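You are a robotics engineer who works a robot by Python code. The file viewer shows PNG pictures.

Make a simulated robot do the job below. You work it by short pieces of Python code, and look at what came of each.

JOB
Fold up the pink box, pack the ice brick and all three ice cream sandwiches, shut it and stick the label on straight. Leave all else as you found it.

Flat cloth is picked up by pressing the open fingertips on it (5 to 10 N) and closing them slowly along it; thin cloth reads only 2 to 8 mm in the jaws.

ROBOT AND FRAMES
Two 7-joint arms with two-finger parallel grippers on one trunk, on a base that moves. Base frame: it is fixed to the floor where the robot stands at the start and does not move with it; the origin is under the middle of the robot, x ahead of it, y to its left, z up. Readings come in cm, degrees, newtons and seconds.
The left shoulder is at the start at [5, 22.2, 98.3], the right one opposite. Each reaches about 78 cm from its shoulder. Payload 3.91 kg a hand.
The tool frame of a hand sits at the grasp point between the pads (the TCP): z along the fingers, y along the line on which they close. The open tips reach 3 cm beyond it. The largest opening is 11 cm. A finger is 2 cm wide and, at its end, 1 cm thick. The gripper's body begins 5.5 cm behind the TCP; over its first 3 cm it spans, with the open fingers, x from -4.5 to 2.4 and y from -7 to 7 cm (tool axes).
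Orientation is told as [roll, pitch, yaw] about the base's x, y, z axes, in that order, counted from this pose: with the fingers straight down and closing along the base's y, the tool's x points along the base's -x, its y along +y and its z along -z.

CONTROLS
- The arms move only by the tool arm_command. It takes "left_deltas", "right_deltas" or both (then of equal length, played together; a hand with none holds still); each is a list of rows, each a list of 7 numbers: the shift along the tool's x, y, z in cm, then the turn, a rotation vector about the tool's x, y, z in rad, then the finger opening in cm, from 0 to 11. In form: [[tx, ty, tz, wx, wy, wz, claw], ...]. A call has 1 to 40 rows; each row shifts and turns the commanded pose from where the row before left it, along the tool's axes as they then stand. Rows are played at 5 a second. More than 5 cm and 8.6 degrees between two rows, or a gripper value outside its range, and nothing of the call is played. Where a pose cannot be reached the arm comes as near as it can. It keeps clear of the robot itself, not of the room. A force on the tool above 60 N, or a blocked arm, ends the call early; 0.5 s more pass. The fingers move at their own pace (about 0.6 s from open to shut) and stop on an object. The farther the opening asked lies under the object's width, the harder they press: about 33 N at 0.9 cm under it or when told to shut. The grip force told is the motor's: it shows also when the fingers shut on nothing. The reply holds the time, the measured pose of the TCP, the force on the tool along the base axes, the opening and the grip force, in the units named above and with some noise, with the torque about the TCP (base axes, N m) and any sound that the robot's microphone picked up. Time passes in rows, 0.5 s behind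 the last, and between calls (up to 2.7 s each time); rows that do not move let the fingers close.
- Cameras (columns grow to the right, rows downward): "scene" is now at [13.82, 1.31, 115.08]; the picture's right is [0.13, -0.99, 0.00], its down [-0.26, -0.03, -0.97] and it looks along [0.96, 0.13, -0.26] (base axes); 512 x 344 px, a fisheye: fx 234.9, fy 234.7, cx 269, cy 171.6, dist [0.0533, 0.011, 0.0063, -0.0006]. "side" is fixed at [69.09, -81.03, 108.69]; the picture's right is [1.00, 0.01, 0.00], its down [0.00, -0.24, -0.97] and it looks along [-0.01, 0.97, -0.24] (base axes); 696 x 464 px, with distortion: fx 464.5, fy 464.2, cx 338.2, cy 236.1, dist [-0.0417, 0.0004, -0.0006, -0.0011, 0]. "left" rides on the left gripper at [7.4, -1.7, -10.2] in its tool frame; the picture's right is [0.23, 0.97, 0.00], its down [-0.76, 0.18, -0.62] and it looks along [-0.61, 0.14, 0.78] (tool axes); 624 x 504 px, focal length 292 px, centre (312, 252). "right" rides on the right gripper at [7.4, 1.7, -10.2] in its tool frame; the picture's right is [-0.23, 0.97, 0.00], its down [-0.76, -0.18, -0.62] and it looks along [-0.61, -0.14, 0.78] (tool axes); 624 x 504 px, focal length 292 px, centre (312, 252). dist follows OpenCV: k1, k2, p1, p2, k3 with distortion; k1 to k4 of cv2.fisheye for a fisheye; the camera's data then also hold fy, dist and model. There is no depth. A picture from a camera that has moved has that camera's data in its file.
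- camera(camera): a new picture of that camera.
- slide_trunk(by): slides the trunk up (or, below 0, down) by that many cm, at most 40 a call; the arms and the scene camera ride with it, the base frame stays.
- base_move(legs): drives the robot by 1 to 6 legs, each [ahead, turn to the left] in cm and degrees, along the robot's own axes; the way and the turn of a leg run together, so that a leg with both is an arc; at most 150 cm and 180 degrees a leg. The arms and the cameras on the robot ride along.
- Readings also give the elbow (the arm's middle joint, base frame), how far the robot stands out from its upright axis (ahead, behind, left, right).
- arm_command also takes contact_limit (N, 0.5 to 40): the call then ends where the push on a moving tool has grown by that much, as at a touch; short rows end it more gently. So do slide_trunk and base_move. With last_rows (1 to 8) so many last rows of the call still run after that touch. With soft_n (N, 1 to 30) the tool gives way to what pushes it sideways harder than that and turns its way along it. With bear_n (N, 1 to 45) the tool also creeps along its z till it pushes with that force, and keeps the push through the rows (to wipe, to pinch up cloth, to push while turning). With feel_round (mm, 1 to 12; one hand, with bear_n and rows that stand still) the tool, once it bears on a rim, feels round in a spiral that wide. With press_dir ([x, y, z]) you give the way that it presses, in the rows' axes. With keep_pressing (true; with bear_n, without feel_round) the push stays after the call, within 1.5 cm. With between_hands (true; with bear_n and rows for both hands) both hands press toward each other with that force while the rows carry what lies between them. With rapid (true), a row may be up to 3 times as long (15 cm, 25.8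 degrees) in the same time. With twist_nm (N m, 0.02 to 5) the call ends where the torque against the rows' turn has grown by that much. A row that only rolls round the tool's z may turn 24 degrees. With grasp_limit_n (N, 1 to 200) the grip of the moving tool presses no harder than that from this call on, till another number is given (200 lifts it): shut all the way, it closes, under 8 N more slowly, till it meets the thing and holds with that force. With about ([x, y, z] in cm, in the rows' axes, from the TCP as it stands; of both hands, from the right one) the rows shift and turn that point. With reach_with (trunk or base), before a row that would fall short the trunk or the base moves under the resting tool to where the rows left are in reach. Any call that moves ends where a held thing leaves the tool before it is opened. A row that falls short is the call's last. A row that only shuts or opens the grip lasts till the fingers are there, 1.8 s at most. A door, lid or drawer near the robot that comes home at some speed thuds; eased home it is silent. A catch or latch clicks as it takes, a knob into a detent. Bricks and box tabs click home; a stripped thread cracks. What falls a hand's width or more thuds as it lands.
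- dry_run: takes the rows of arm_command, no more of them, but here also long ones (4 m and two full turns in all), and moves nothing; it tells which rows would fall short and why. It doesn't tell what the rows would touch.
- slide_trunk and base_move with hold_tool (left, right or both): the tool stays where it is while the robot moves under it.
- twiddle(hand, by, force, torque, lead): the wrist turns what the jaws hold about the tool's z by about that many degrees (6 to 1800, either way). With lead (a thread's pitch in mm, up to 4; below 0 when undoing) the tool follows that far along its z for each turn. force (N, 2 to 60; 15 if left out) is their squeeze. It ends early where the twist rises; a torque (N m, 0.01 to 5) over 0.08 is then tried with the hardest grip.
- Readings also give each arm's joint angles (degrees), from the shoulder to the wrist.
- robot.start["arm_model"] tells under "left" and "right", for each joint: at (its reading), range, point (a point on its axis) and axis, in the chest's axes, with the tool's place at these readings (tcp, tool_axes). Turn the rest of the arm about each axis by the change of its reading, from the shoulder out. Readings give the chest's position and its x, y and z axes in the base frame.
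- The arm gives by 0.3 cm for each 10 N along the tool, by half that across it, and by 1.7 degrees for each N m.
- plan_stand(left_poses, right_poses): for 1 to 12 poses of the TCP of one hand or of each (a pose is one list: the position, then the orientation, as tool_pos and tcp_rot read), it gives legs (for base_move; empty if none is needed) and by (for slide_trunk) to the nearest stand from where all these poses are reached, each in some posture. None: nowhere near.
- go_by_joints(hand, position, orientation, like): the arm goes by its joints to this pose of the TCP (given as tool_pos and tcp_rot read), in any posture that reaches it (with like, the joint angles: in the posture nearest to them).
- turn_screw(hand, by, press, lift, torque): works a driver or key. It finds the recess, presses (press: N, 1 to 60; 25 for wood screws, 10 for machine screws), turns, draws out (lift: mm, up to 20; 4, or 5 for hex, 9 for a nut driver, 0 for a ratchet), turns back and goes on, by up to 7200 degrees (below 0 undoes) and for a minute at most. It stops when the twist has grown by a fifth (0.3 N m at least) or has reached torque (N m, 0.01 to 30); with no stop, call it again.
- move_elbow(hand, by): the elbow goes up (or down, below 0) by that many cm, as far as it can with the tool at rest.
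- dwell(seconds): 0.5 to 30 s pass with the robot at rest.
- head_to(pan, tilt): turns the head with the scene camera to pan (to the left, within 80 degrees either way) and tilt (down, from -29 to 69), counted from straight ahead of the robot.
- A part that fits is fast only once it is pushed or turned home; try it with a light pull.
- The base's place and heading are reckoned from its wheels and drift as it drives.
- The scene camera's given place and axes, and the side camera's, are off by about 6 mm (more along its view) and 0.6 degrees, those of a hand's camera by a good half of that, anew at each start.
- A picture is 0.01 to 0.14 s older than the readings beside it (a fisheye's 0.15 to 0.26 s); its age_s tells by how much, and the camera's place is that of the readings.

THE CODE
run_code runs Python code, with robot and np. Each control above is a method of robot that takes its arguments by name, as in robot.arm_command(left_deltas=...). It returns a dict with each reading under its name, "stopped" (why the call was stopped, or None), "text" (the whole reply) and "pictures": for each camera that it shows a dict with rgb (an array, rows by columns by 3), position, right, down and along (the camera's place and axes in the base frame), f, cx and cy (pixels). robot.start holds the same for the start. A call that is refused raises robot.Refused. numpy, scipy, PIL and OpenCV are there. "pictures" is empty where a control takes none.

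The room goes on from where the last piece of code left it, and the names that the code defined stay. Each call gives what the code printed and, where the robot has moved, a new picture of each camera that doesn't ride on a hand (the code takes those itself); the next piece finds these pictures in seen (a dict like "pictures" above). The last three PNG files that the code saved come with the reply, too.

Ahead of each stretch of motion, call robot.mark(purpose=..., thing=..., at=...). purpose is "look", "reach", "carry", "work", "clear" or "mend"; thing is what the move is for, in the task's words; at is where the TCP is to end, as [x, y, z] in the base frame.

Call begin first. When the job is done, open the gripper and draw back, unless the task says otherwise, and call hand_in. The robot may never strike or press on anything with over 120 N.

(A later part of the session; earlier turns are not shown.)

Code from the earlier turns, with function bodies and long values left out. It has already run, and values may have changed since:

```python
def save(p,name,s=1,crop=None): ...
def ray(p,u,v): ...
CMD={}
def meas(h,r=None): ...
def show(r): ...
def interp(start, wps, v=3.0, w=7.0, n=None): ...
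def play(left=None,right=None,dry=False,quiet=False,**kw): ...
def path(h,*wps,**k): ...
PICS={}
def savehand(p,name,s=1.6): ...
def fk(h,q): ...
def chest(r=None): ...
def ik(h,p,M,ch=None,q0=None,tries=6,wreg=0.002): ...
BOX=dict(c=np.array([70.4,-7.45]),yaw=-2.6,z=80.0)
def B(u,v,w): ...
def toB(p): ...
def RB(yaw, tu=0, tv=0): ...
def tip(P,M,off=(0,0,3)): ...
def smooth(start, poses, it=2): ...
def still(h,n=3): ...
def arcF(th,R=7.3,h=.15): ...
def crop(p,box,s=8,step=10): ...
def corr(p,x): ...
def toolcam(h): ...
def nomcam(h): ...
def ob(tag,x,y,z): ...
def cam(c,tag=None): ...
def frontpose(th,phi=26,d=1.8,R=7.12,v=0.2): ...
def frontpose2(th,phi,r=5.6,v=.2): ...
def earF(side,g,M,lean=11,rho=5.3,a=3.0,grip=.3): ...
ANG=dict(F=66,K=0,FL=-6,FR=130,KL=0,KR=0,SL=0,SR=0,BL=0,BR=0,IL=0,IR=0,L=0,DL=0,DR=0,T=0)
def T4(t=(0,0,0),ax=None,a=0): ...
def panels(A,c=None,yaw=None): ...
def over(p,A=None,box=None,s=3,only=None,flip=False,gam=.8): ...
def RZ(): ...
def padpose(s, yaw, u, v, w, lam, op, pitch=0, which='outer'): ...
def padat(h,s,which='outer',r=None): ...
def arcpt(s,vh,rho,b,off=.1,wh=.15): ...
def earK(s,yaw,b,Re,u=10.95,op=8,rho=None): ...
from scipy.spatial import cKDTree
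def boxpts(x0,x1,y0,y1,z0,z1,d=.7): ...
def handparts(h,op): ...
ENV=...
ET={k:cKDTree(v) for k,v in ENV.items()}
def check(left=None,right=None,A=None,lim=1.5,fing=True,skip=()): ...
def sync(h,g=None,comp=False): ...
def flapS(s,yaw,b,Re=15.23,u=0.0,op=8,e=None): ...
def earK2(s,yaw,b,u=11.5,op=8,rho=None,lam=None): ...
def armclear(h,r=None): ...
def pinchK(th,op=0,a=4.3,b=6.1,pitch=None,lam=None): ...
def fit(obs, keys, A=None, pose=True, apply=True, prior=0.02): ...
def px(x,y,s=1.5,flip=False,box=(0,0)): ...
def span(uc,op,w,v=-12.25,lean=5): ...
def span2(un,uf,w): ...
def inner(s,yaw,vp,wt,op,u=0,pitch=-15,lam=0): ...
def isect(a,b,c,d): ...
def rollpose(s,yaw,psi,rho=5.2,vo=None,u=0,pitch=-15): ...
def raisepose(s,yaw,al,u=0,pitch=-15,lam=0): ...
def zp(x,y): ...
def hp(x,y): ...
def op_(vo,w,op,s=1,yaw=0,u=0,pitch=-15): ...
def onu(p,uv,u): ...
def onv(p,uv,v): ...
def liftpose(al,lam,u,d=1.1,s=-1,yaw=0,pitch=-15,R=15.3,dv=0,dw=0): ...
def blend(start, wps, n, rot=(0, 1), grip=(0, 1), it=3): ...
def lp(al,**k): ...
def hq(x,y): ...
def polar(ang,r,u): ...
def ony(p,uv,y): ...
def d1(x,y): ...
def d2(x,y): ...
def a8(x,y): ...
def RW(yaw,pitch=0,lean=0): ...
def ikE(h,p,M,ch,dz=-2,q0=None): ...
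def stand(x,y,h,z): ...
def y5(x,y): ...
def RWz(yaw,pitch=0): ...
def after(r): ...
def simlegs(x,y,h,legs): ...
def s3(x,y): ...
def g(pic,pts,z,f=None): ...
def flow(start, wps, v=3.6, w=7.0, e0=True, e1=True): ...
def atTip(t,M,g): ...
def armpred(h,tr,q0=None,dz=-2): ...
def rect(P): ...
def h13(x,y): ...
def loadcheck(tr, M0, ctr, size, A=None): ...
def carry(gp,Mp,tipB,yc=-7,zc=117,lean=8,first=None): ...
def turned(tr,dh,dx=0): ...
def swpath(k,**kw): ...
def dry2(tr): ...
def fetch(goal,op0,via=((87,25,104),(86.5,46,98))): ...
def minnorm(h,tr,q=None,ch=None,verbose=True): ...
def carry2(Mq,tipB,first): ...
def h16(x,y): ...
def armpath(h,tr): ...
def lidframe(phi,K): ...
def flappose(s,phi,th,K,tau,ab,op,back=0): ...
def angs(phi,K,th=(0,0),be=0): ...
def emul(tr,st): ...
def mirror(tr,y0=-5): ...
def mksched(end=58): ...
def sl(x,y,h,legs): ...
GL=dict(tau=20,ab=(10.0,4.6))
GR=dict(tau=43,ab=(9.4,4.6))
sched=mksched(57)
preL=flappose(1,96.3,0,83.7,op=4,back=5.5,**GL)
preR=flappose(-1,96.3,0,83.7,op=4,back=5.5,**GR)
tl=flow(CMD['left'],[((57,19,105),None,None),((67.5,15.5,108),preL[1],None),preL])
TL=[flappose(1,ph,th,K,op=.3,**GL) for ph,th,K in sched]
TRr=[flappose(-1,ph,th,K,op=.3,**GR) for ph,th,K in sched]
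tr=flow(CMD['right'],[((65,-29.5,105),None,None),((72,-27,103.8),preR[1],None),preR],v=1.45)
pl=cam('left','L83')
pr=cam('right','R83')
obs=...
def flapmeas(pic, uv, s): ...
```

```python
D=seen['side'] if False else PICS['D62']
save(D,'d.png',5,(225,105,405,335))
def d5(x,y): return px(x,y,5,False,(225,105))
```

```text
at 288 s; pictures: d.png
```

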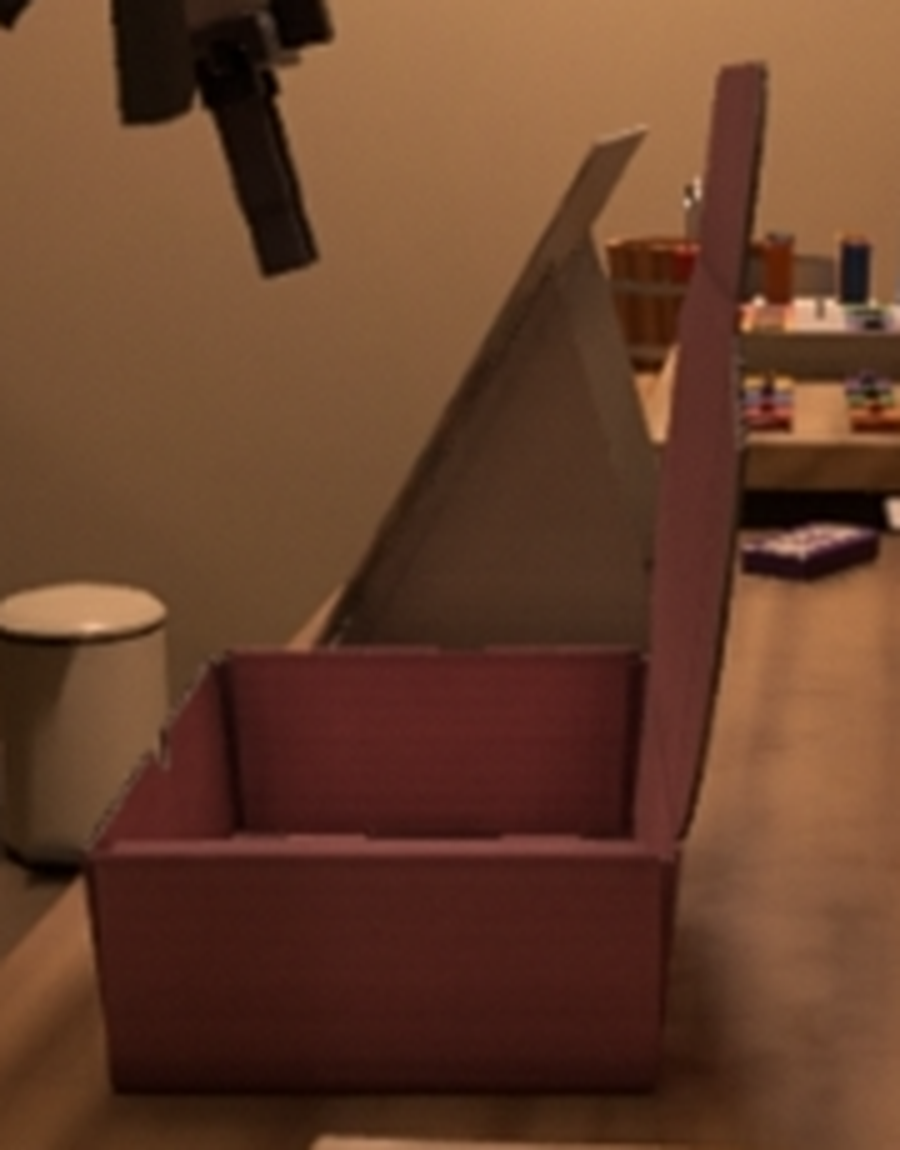

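```python
for n,q,y in[('floor back',(655,1090),-17.5),('side top back',(661,850),-17.5),('back wall top',(677,848),-17.3),('tuck crease',(742,300),-16.1),('tuck side',(764,110),-16),('floor front',(114,1092),-17.5),('side top front',(98,850),-17.5),('front wall top',(88,852),-17.3)]:
    print(n,ony(D,d5(*q),y).round(2))
ANG['L']=0.5
obs2=[o for o in obs if not(o[2]=='DR' and o[3]==4)]
fit(obs2,['F','K'])
```

```text
floor back [ 71.32 -17.5   79.84]
side top back [ 71.42 -17.5   87.32]
back wall top [ 71.89 -17.3   87.32]
tuck crease [ 73.57 -16.1  102.91]
tuck side [ 74.09 -16.   108.07]
floor front [ 55.28 -17.5   79.72]
side top front [ 55.19 -17.5   87.28]
front wall top [ 54.85 -17.3   87.16]
fit [63.35 -4.7   0.48 85.95 84.88] res [-1.4  5.6  0.9  0.1  0.1  0.4  1.8  1.2 -0.4 -0.4  0.9  0.9  0.3  1.4  1.5  5.1  0.5  0.6 -1.8  1.1 -1.3  0.6  0.3  0.6  0.2 -1.8]
at 288 s; pictures: none, as the robot has not moved
```

```python
BOX['c']=np.array([63.35,-4.8]);BOX['yaw']=.5;K0,PH0=85.7,95.3
def mksched(end=57):
    return [(PH0-(PH0-86)*i/14,96*i/14,K0+(88.5-K0)*i/14) for i in range(15)]+[(ph,np.interp(ph,[end,70],[92,96]),np.interp(ph,[70,86],[90,88.5])) for ph in np.linspace(80,end,5)]
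sched=mksched(57);ANG.update(angs(PH0,K0))
gL=flappose(1,PH0,0,K0,op=2.2,**GL);gR=flappose(-1,PH0,0,K0,op=2.2,**GR)
tl=path('left',gL+(4,));tr=path('right',gR+(4,))
check(left=tl,right=tr,lim=1.5,skip=('DL','DR'))
r=play(left=tl,right=tr,quiet=True)
print(r['left_force'],r['right_force'],meas('left')[0]-gL[0],meas('right')[0]-gR[0])
pl=cam('left','L84');pr=cam('right','R84')
save(np.hstack([over(pl,flip=True,s=3,box=(200,50,450,330)),over(pr,flip=True,s=3,box=(180,50,430,330))]),'l.png',1)
```

```text
near: {}
[-0.2, 0.1, 0.0] [0.4, 0.0, 0.3] [-0.11  0.06  0.18] [-0.09 -0.02 -0.23]
at 289 s; pictures: scene, side, l.png
```

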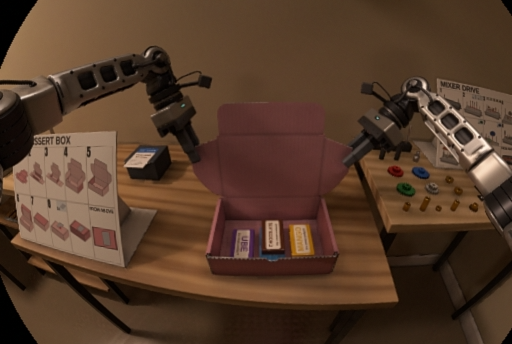

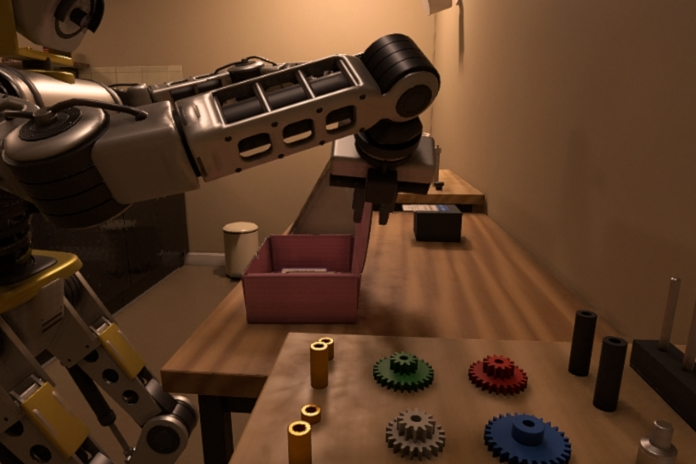

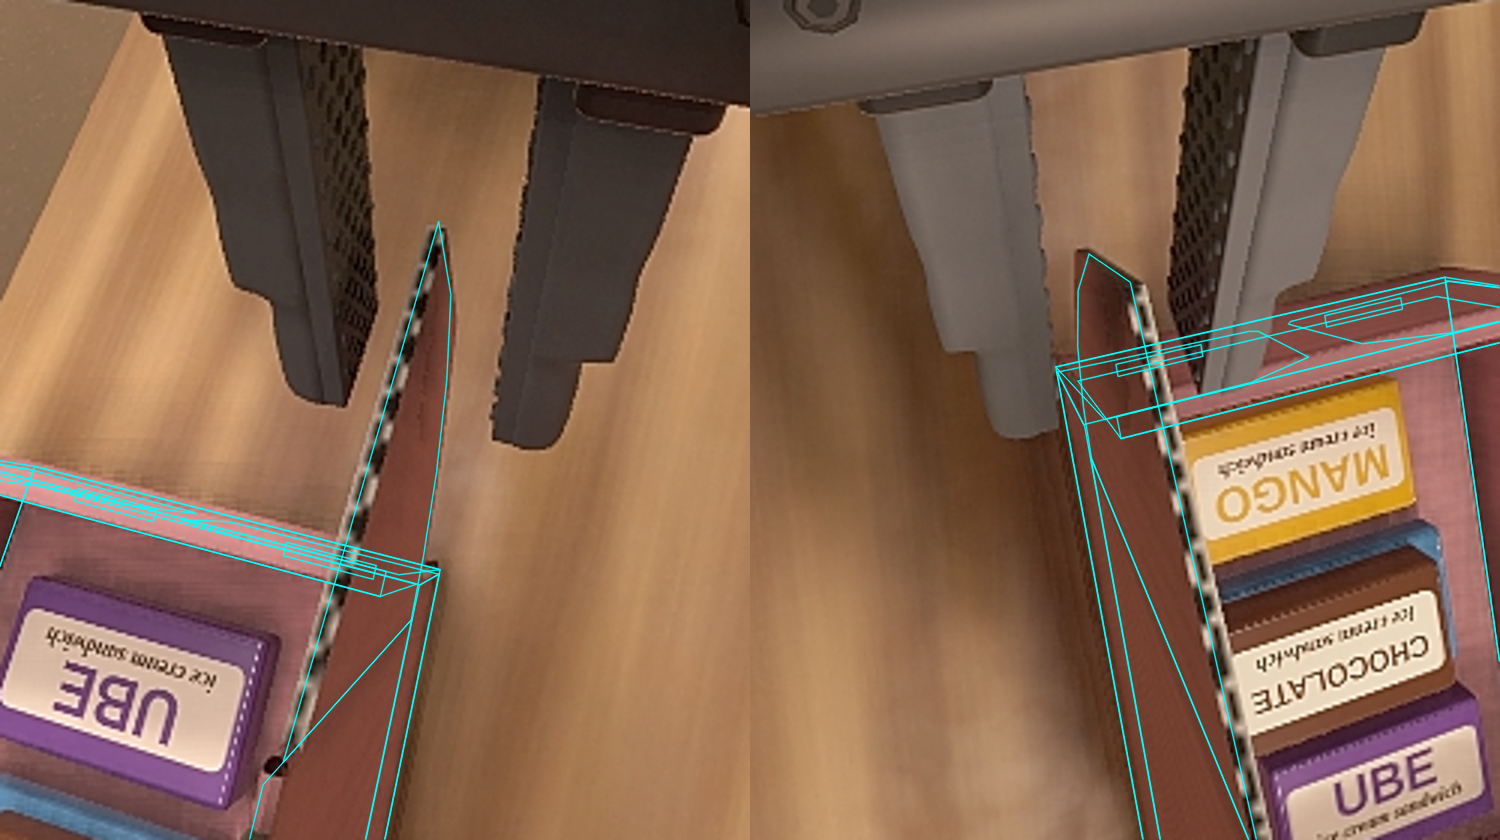

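```python
TL=[flappose(1,ph,th,K,op=0,**GL) for ph,th,K in sched];TRr=[flappose(-1,ph,th,K,op=0,**GR) for ph,th,K in sched]
r=play(left=TL[:1]*2,right=TRr[:1]*2,grasp_limit_n=18)
if max(r['left_gripper_width'],r['right_gripper_width'])<.5 and min(r['left_gripper_width'],r['right_gripper_width'])>.05:
    robot.mark(purpose='work',thing="pink box: fold the lid's side flaps in and tip the lid forward",at=TRr[-1][0].round(1).tolist())
    r=play(left=TL[1:8],right=TRr[1:8]);print(r['left_moment'],r['right_moment'])
    ph,th,K=sched[7];ANG.update(angs(ph,K,(th,th)))
    pl=cam('left','L85');pr=cam('right','R85')
    save(np.hstack([over(pl,flip=True,s=1.4),over(pr,flip=True,s=1.4)]),'l.png',1)
```

```text
t=291.3 stop=None
 L pos [72.82, 12.21, 100.24] rot [5.8, 20.1, 92.4] F [0.0, 0.2, 0.7] w 0.24 gf 16.7
 R pos [73.05, -22.59, 98.72] rot [-7.4, 42.9, -94.4] F [-1.0, -0.3, 0.2] w 0.26 gf 16.9
  >left joints allow a turn about the tool's z of: [110.0, -250.0]
  >right joints allow a turn about the tool's z of: [240.0, -110.0]
  >stops so far: 2, the hardest at 72 N
t=293.2 stop=None
 L pos [67.45, 10.19, 100.38] rot [0.5, 19.7, 138.5] F [0.9, 1.6, 0.9] w 0.24 gf 17.4
 R pos [66.95, -20.54, 98.9] rot [-0.6, 42.6, -138.1] F [0.3, -0.9, -0.2] w 0.26 gf 17.1
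  >left joints allow a turn about the tool's z of: [180.0, -180.0]
  >right joints allow a turn about the tool's z of: [190.0, -180.0]
  >stops so far: 2, the hardest at 72 N
[0.05, -0.04, -0.1] [0.03, 0.11, 0.05]
at 293 s; pictures: scene, side, l.png
```

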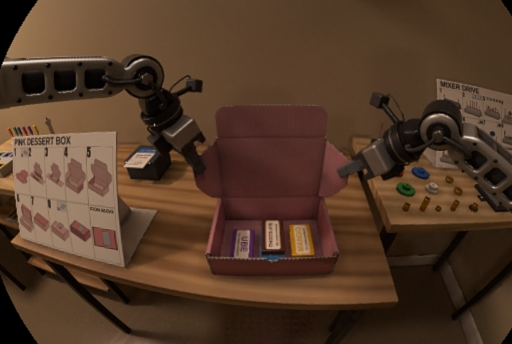

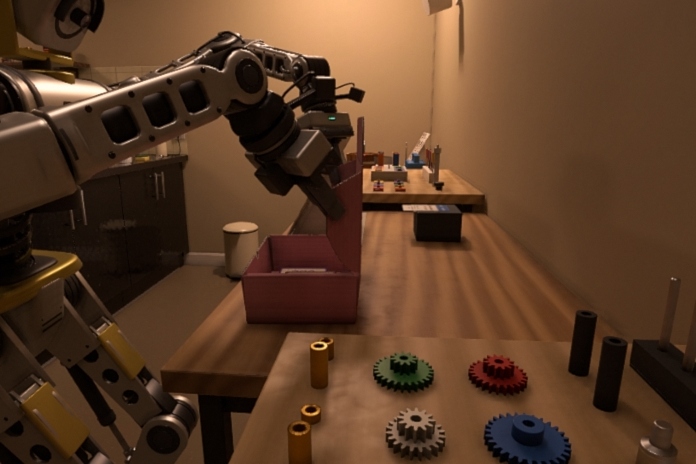

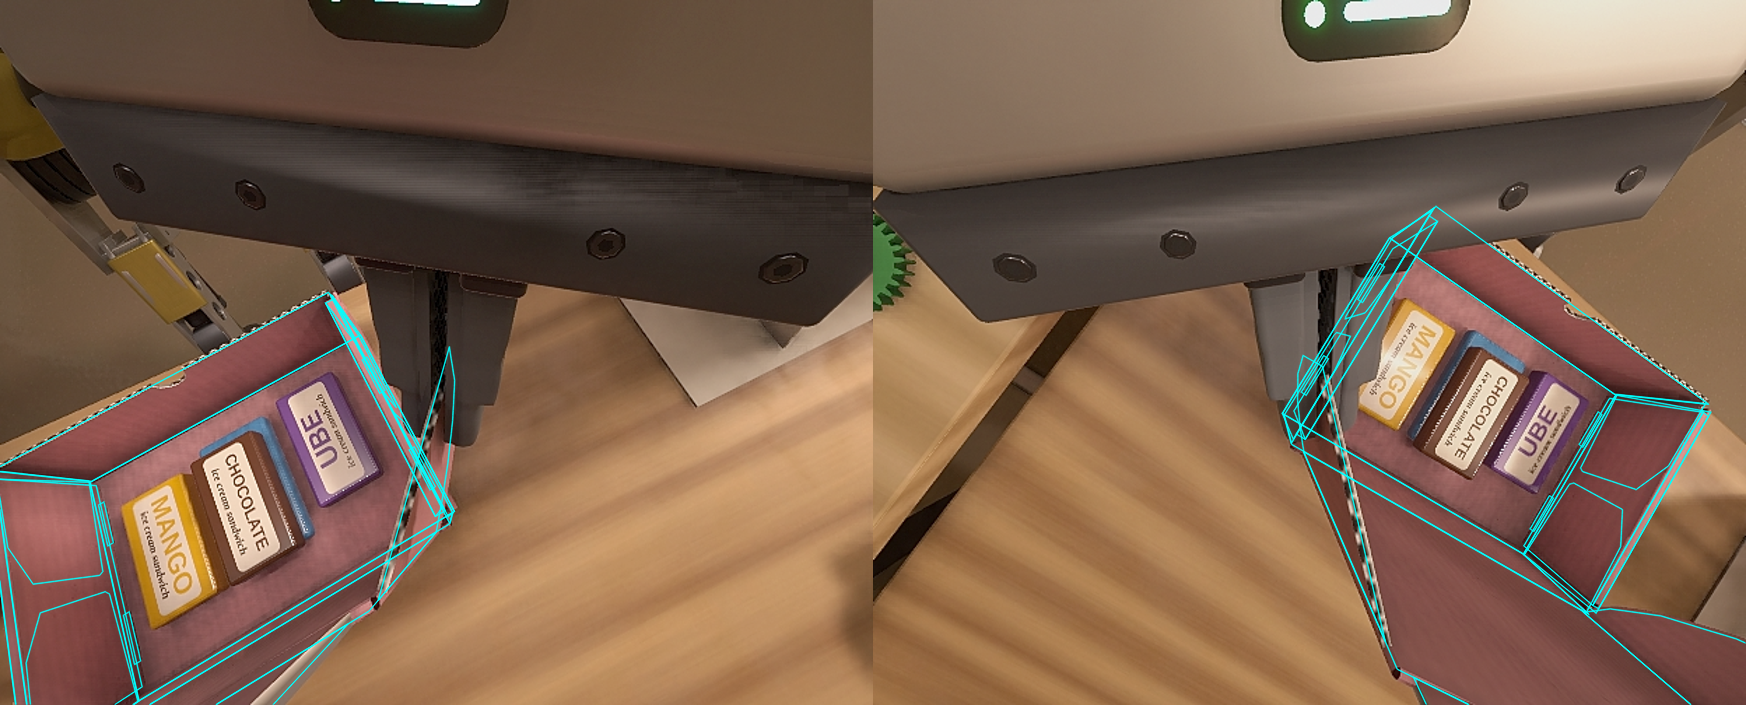

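```python
d=play(left=TL[8:],right=TRr[8:],dry=True)
if 'every row' in d['text']:
    r=play(left=TL[8:16],right=TRr[8:16]);print(r['left_moment'],r['right_moment'])
    i=15
    if max(np.linalg.norm(r['left_force']),np.linalg.norm(r['right_force']))<8:
        r=play(left=TL[16:],right=TRr[16:]);print(r['left_moment'],r['right_moment']);i=len(TL)-1
    ph,th,K=sched[i];ANG.update(angs(ph,K,(th,th)))
    print(meas('left')[0]-TL[i][0],meas('right')[0]-TRr[i][0],r['left_joint angles'],r['right_joint angles'])
    pl=cam('left','L86');pr=cam('right','R86');ps=cam('scene','S86')
    save(np.hstack([over(pl,flip=True,s=1.4),over(pr,flip=True,s=1.4)]),'l.png',1);save(ps,'s.png',5,(170,100,380,300))
```

```text
every row is in reach
t=295.2 stop=None
 L pos [63.56, 5.84, 99.18] rot [1.0, 30.0, -173.5] F [0.3, 0.2, 1.3] w 0.24 gf 17.8
 R pos [62.91, -15.44, 97.54] rot [-1.9, 53.1, 173.3] F [0.7, -0.3, 0.7] w 0.26 gf 18.0
  >left joints allow a turn about the tool's z of: [260.0, -80.0]
  >right joints allow a turn about the tool's z of: [100.0, -310.0]
  >stops so far: 2, the hardest at 72 N
[0.06, -0.02, -0.08] [0.04, 0.0, 0.09]
t=296.7 stop=None
 L pos [59.37, 6.25, 95.25] rot [1.9, 53.1, -176.3] F [0.8, 1.5, 1.9] w 0.24 gf 17.6
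 R pos [59.59, -15.79, 93.54] rot [-4.6, 76.1, 174.3] F [0.5, -1.4, 2.3] w 0.26 gf 17.1
  >left joints allow a turn about the tool's z of: [320.0, -90.0]
  >right joints allow a turn about the tool's z of: [20.0, -320.0]
  >stops so far: 2, the hardest at 72 N
[0.05, -0.04, 0.03] [-0.05, -0.22, 0.04]
[-0.19  0.03  0.16] [0.03 0.06 0.03] [122.9, 23.4, -131.1, 135.2, -139.8, 74.1, 128.4] [115.5, 9.0, -147.0, 136.5, -164.4, 98.9, 152.5]
at 297 s; pictures: scene, side, l.png, s.png
```

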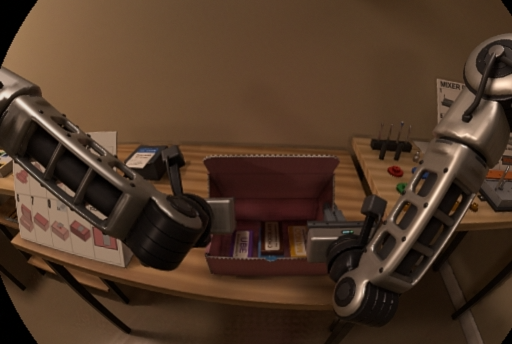

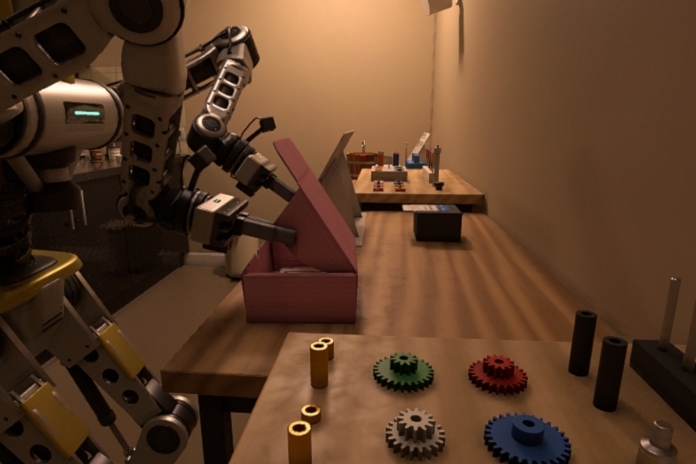

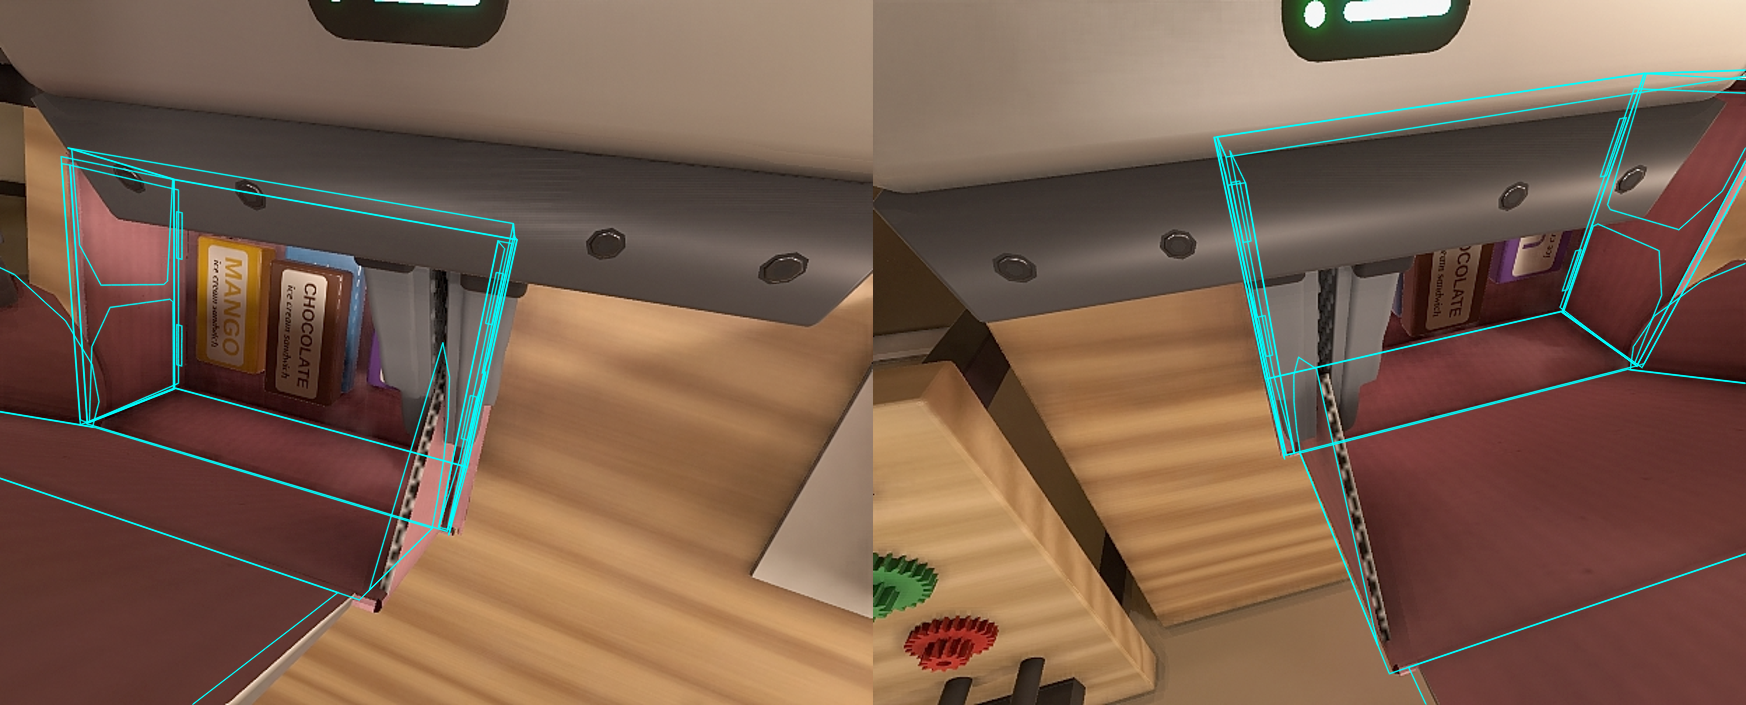

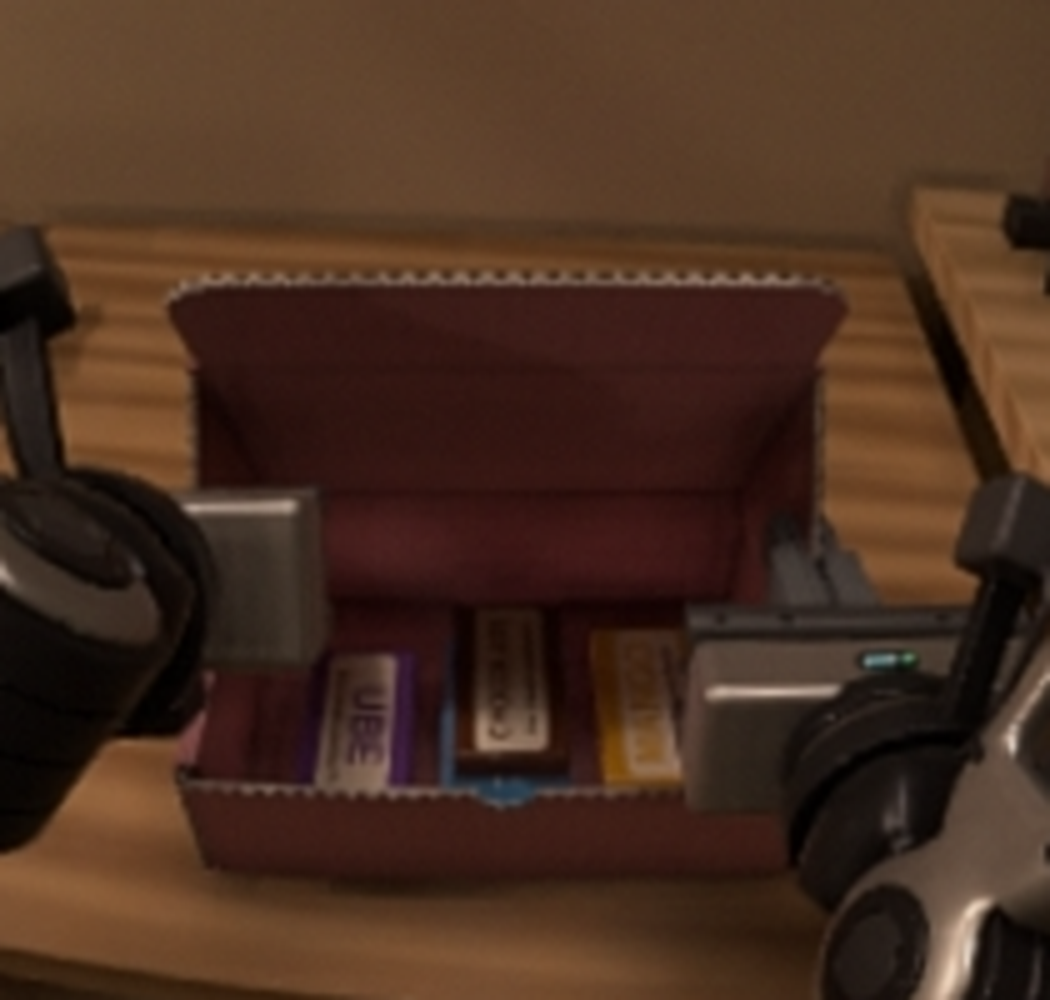

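```python
def tuckpose(phi,be,pit=18,v=2.0,rho=6.0,off=0,op=3,K=90):
    H,ea,en=lidframe(phi,K);b=np.radians(be)
    et=np.cos(b)*ea+np.sin(b)*en;nt=-(np.cos(b)*en-np.sin(b)*ea)
    Mb_=RW(180,pit);ex=Mb_[:,0]
    if ex@nt>0: C=H+15.6*ea+rho*et+(.125+off)*nt+ex      # near edge of the tips touches
    else: C=H+15.6*ea+(rho-2)*et+(.125+off)*nt-ex        # far edge touches
    M=RZ()@Mb_
    return (B(*(C+[0,v,0]))-3*M[:,2],M,op)
PH=57
a0=flappose(1,PH,92,90,op=2.0,**GL);a1=flappose(1,PH,92,90,op=2.4,back=4.5,**GL)
preT=tuckpose(PH,0,off=.9)
tl=[a0]+flow(a0,[a1,((53.5,5,105),None,None),((57,0,112.3),None,None),((61,-2.6,111.3),preT[1],3),preT],v=3.0,e0=False)
bes=[0,6,14,23,32,41,50,59,68,76,83,88]
tf=[tuckpose(PH,b) for b in bes]
check(left=tl,lim=2,skip=('DL',));print(len(tl))
check(left=tf,A=lambda i:angs(PH,90,(90,92),bes[i]),lim=2)
d=play(left=tl+tf,dry=True)
```

```text
near: {'right fing-DR': (0.0, 0), 'left fing-T': (1.0, 12)}
13
near: {'left fing-T': (0.2, 0), 'right fing-DR': (0.0, 0), 'right body-T': (1.7, 9), 'right fing-T': (1.8, 11)}
every row is in reach
at 297 s; pictures: scene, side
```

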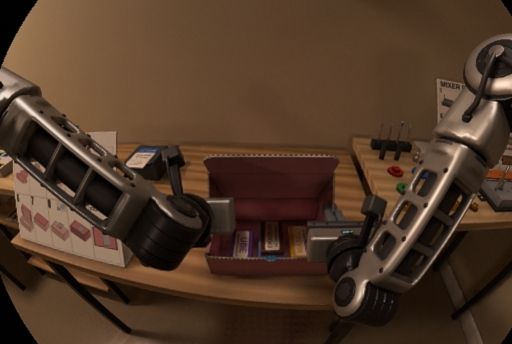

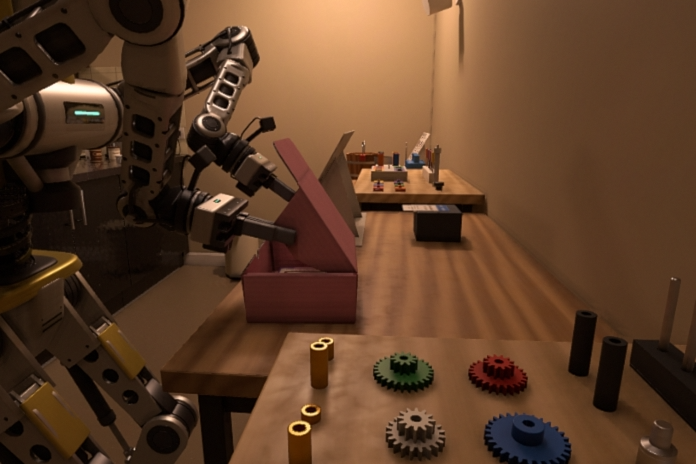

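```python
sd=cam('side','D86');save(sd,'d.png',5,(185,105,385,335))
check(left=interp(tl[0],[q+(3,) for q in tl[1:-2]]),lim=3,skip=('DL','DR'))
OFFD=np.array([63.3,-5.2])  # box centre in the side camera's own frame
def sideover(sd,A=None,name='d.png',box=(185,105,385,335),s=5):
    c0,y0=BOX['c'].copy(),BOX['yaw'];BOX['c']=OFFD;z0=BOX['z'];BOX['z']=79.8
    im=over(sd,A,box=box,s=s,only=['F','K','L','T','DR','SR']);BOX['c']=c0;BOX['z']=z0;save(im,name,1)
sideover(sd)
```

```text
near: {'left fing-T': (2.3, 17)}
at 297 s; pictures: d.png
```

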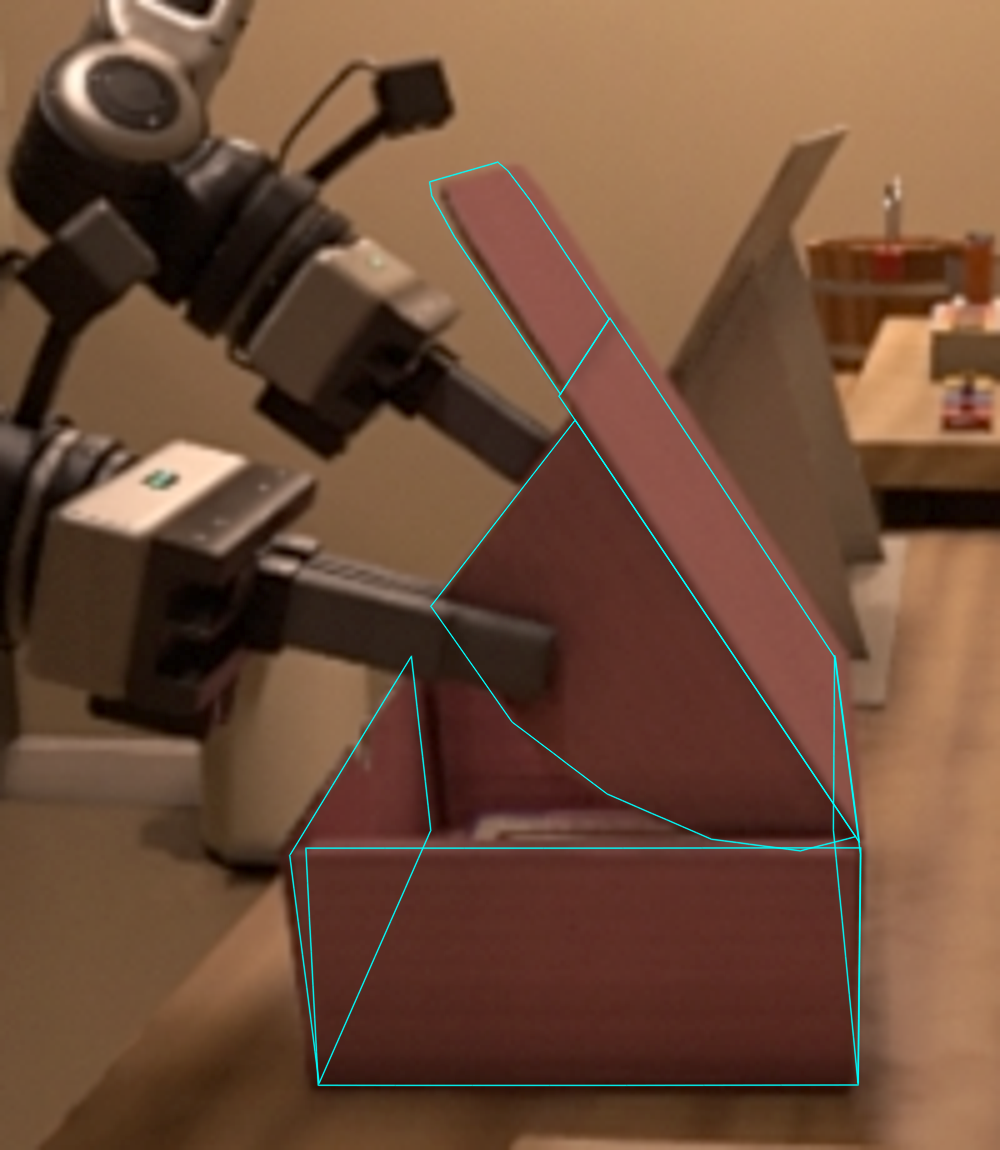

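```python
robot.mark(purpose='reach',thing='pink box: tuck flap',at=tf[0][0].round(1).tolist())
r=play(left=tl,right=still('right',1),grasp_limit_n=200);print(r['right_moment'])
pl=cam('left','L87');sd=cam('side','D87');ps=cam('scene','S87')
ANG['DL']=89.5
save(over(pl,flip=True,s=1.5),'l.png',1);sideover(sd);save(ps,'s.png',5,(170,100,380,300))
```

```text
t=299.9 stop=None
 L pos [60.33, -2.76, 109.28] rot [-0.1, 17.8, -179.4] F [0.4, 0.5, -0.7] w 2.96 gf 0.0
 R pos [59.57, -15.78, 93.5] rot [-4.2, 76.3, 175.0] F [0.1, 0.8, 2.7] w 0.20 gf 33.2
  >left joints allow a turn about the tool's z of: [250.0, -130.0]
  >right joints allow a turn about the tool's z of: [20.0, -320.0]
  >stops so far: 2, the hardest at 72 N
[-0.07, -0.09, 0.02]
at 300 s; pictures: scene, side, l.png, d.png, s.png
```

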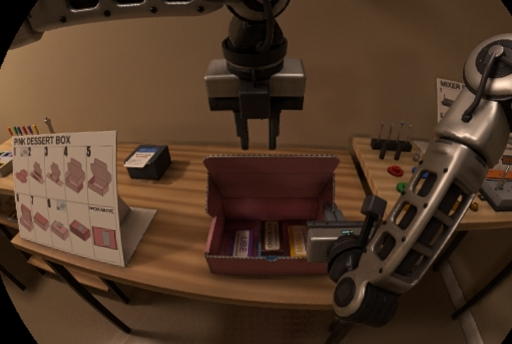

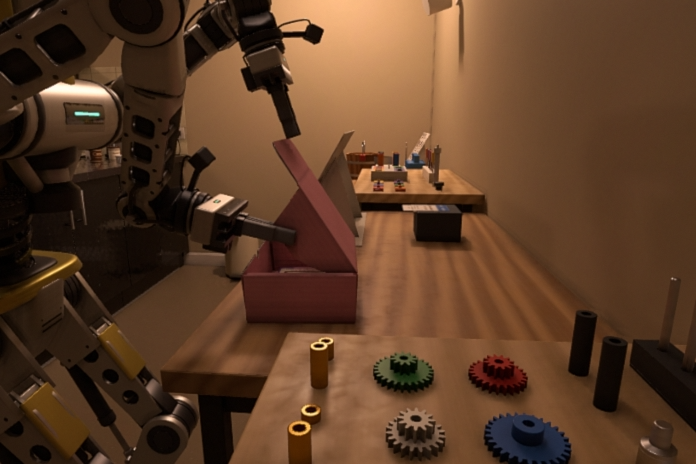

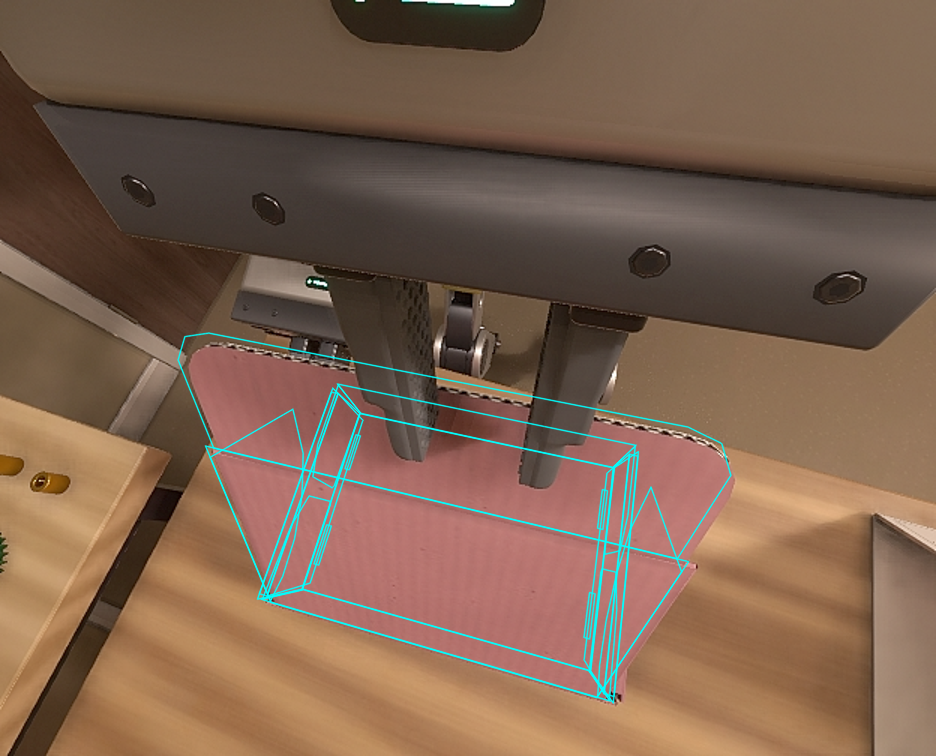

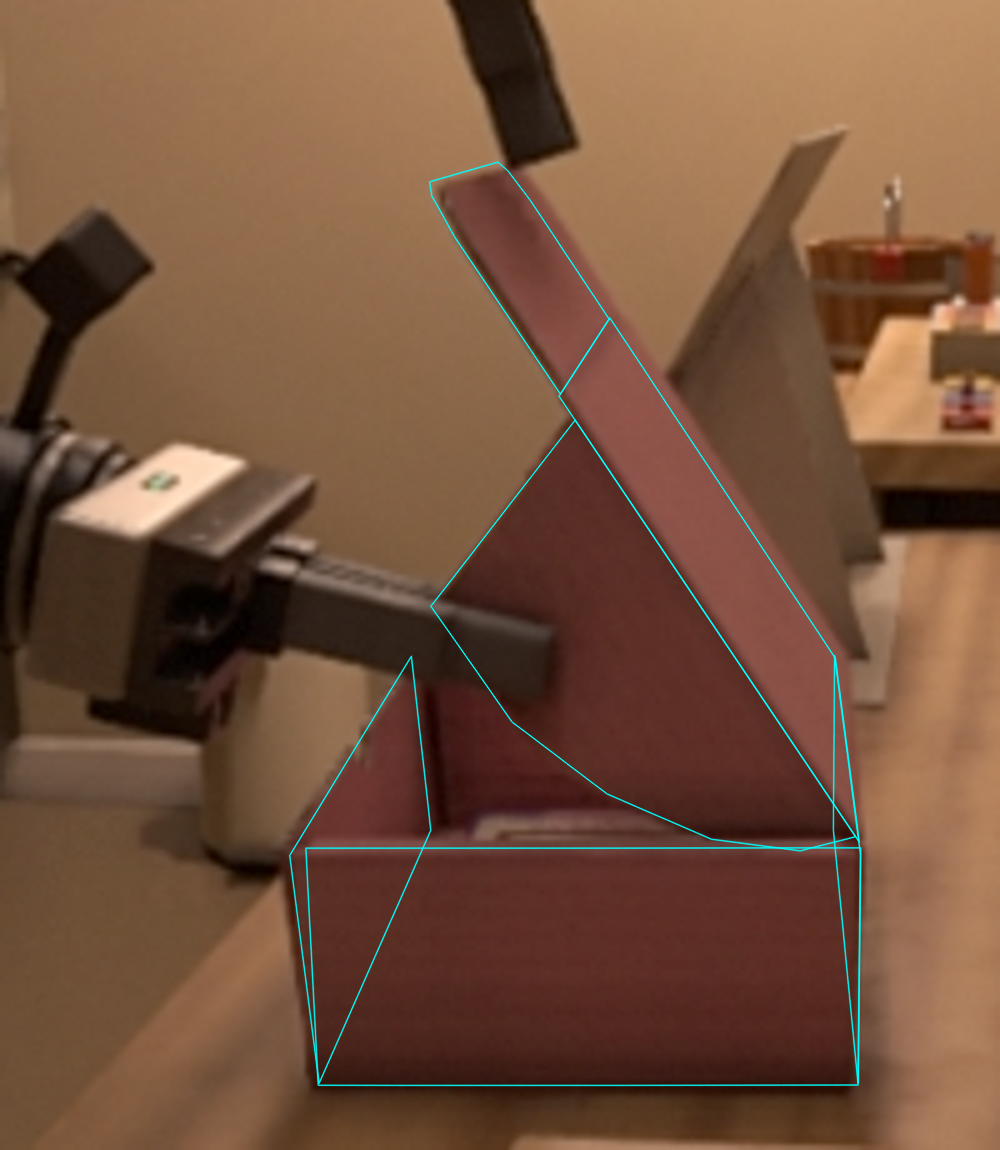

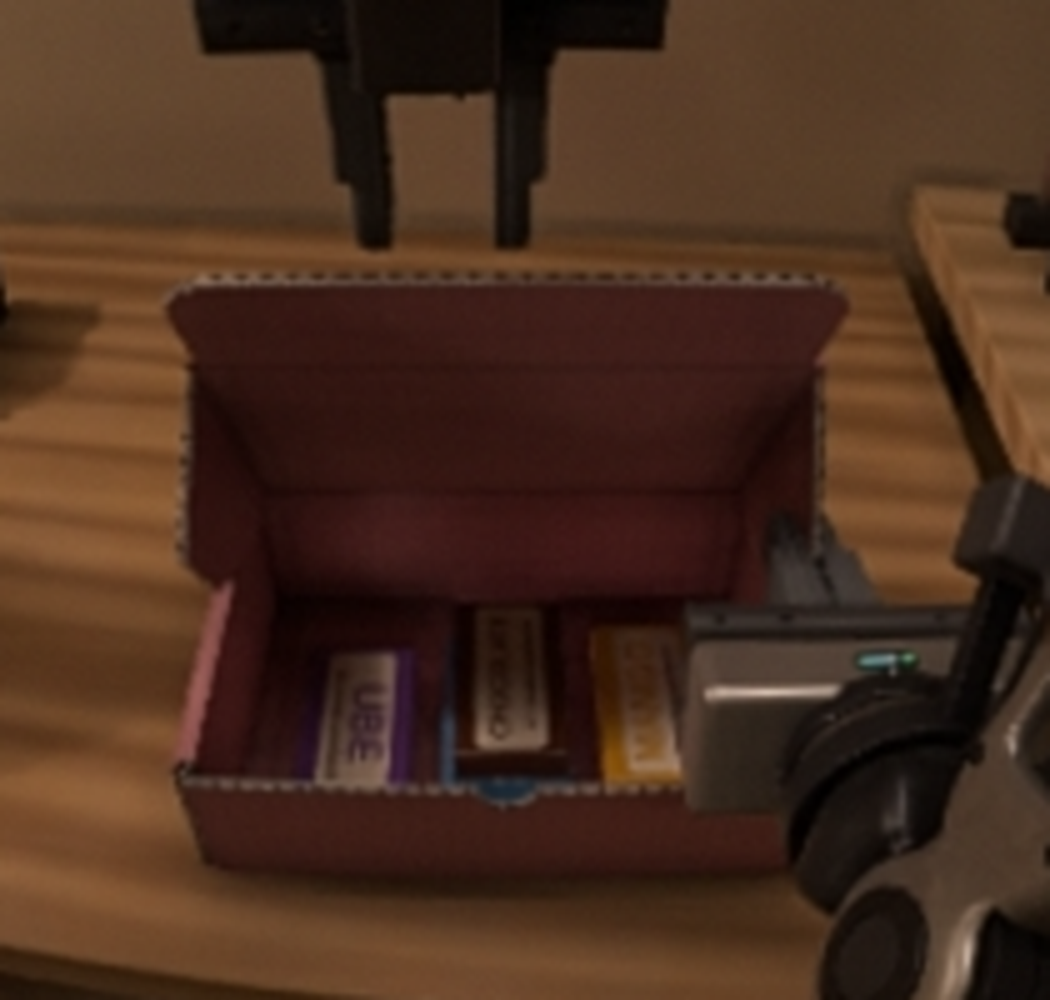

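```python
bes=[-3,4,12,21,30,39,48,57,66,74,81,87]
tf=[tuckpose(PH,b,rho=np.interp(b,[0,60],[5.6,5.9])) for b in bes]
robot.mark(purpose='work',thing='pink box: fold the tuck flap in',at=tf[-1][0].round(1).tolist())
r=play(left=tf[:7]);print(r['right_moment'])
ANG['T']=48
pl=cam('left','L88');sd=cam('side','D88')
save(over(pl,flip=True,s=1.5),'l.png',1);sideover(sd)
```

```text
t=301.6 stop=None
 L pos [57.02, -2.93, 105.01] rot [0.1, 18.2, -179.3] F [2.5, 0.2, 4.4] w 2.96 gf 0.1
 R pos [59.38, -15.8, 93.55] rot [-4.8, 76.5, 174.4] F [-1.9, 0.8, -2.6] w 0.20 gf 32.3
  >left joints allow a turn about the tool's z of: [260.0, -120.0]
  >stops so far: 2, the hardest at 72 N
[-0.02, -0.21, 0.08]
at 302 s; pictures: scene, side, l.png, d.png
```

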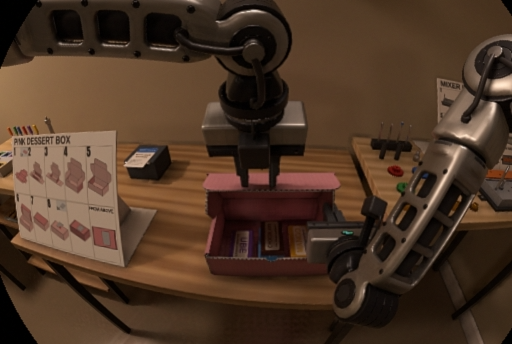

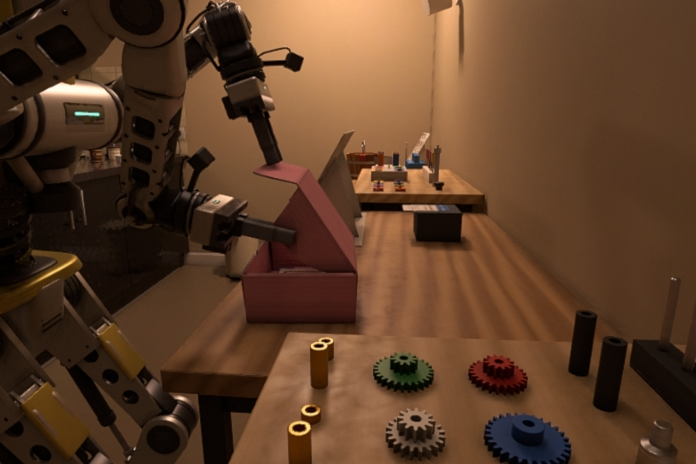

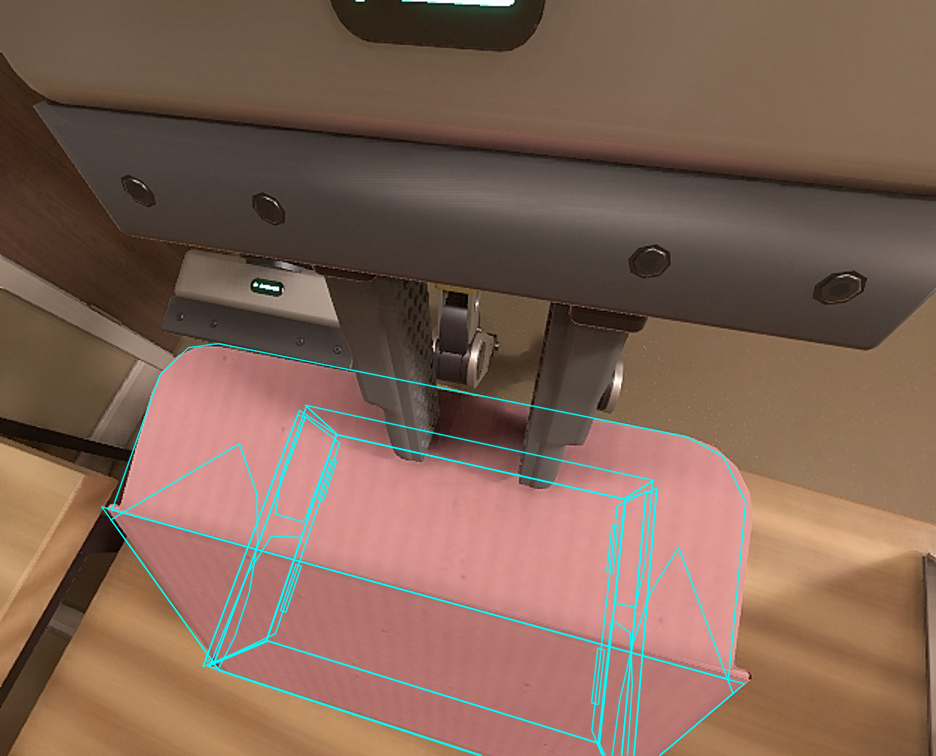

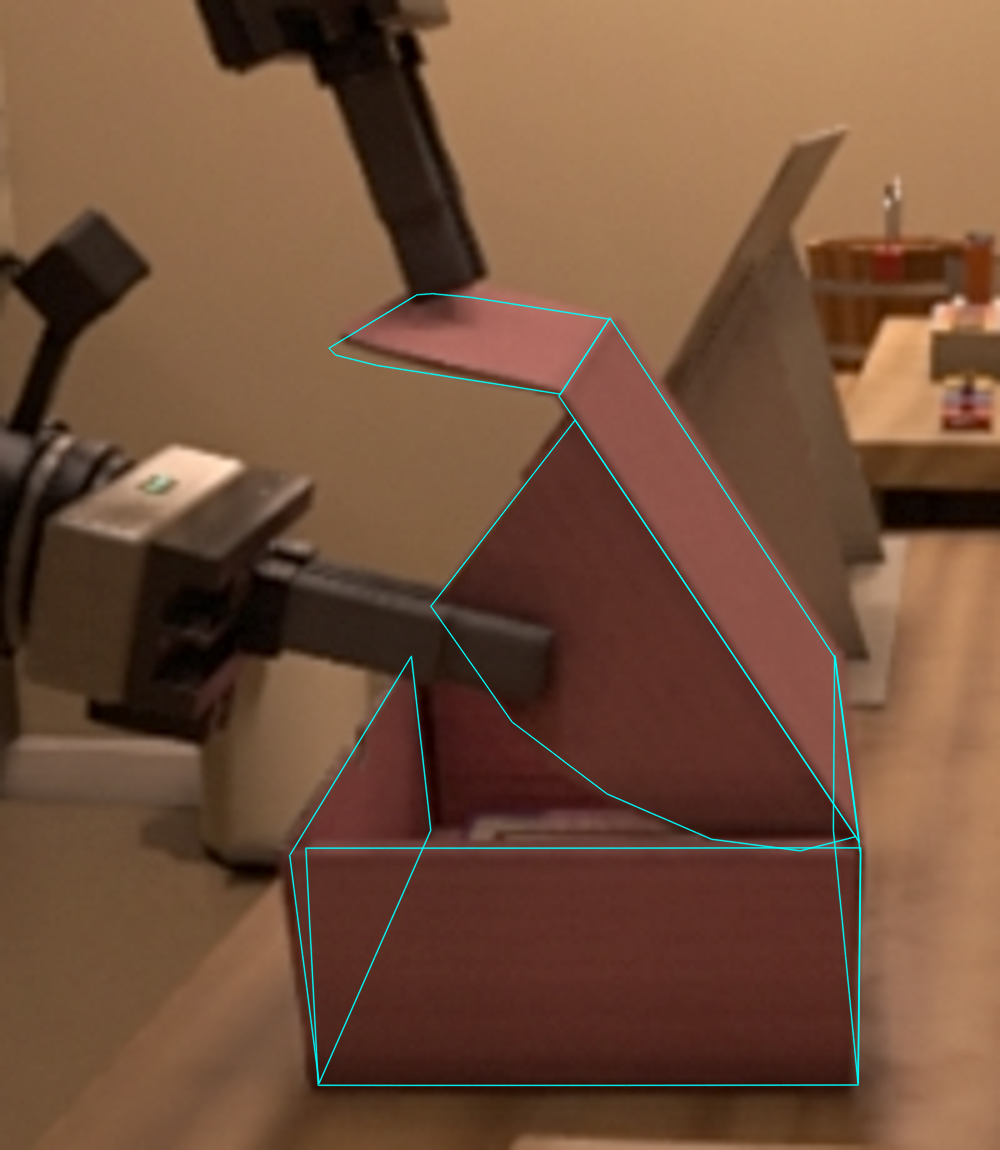

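```python
bes=[57,66,75,83,89,93]
tf=[tuckpose(PH,b,rho=np.interp(b,[0,60,90],[5.6,5.9,6.1])) for b in bes]
check(left=tf,A=lambda i:angs(PH,90,(90,92),bes[i]-3),lim=2)
r=play(left=tf);print(r['right_moment'])
ANG['T']=90
pl=cam('left','L89');sd=cam('side','D89')
save(over(pl,flip=True,s=1.5),'l.png',1);sideover(sd)
```

```text
near: {'left fing-T': (0.2, 0), 'right fing-DR': (0.0, 0), 'right body-T': (1.7, 3), 'right fing-T': (1.6, 5)}
t=303.3 stop=None
 L pos [57.32, -2.86, 101.24] rot [0.0, 18.3, -179.4] F [-0.2, 1.1, 6.4] w 2.96 gf 0.0
 R pos [59.39, -15.8, 93.56] rot [-4.8, 76.4, 174.3] F [-0.8, 0.6, -2.7] w 0.20 gf 33.1
  >left joints allow a turn about the tool's z of: [260.0, -120.0]
  >stops so far: 2, the hardest at 72 N
[0.03, -0.16, 0.11]
at 303 s; pictures: scene, side, l.png, d.png
```

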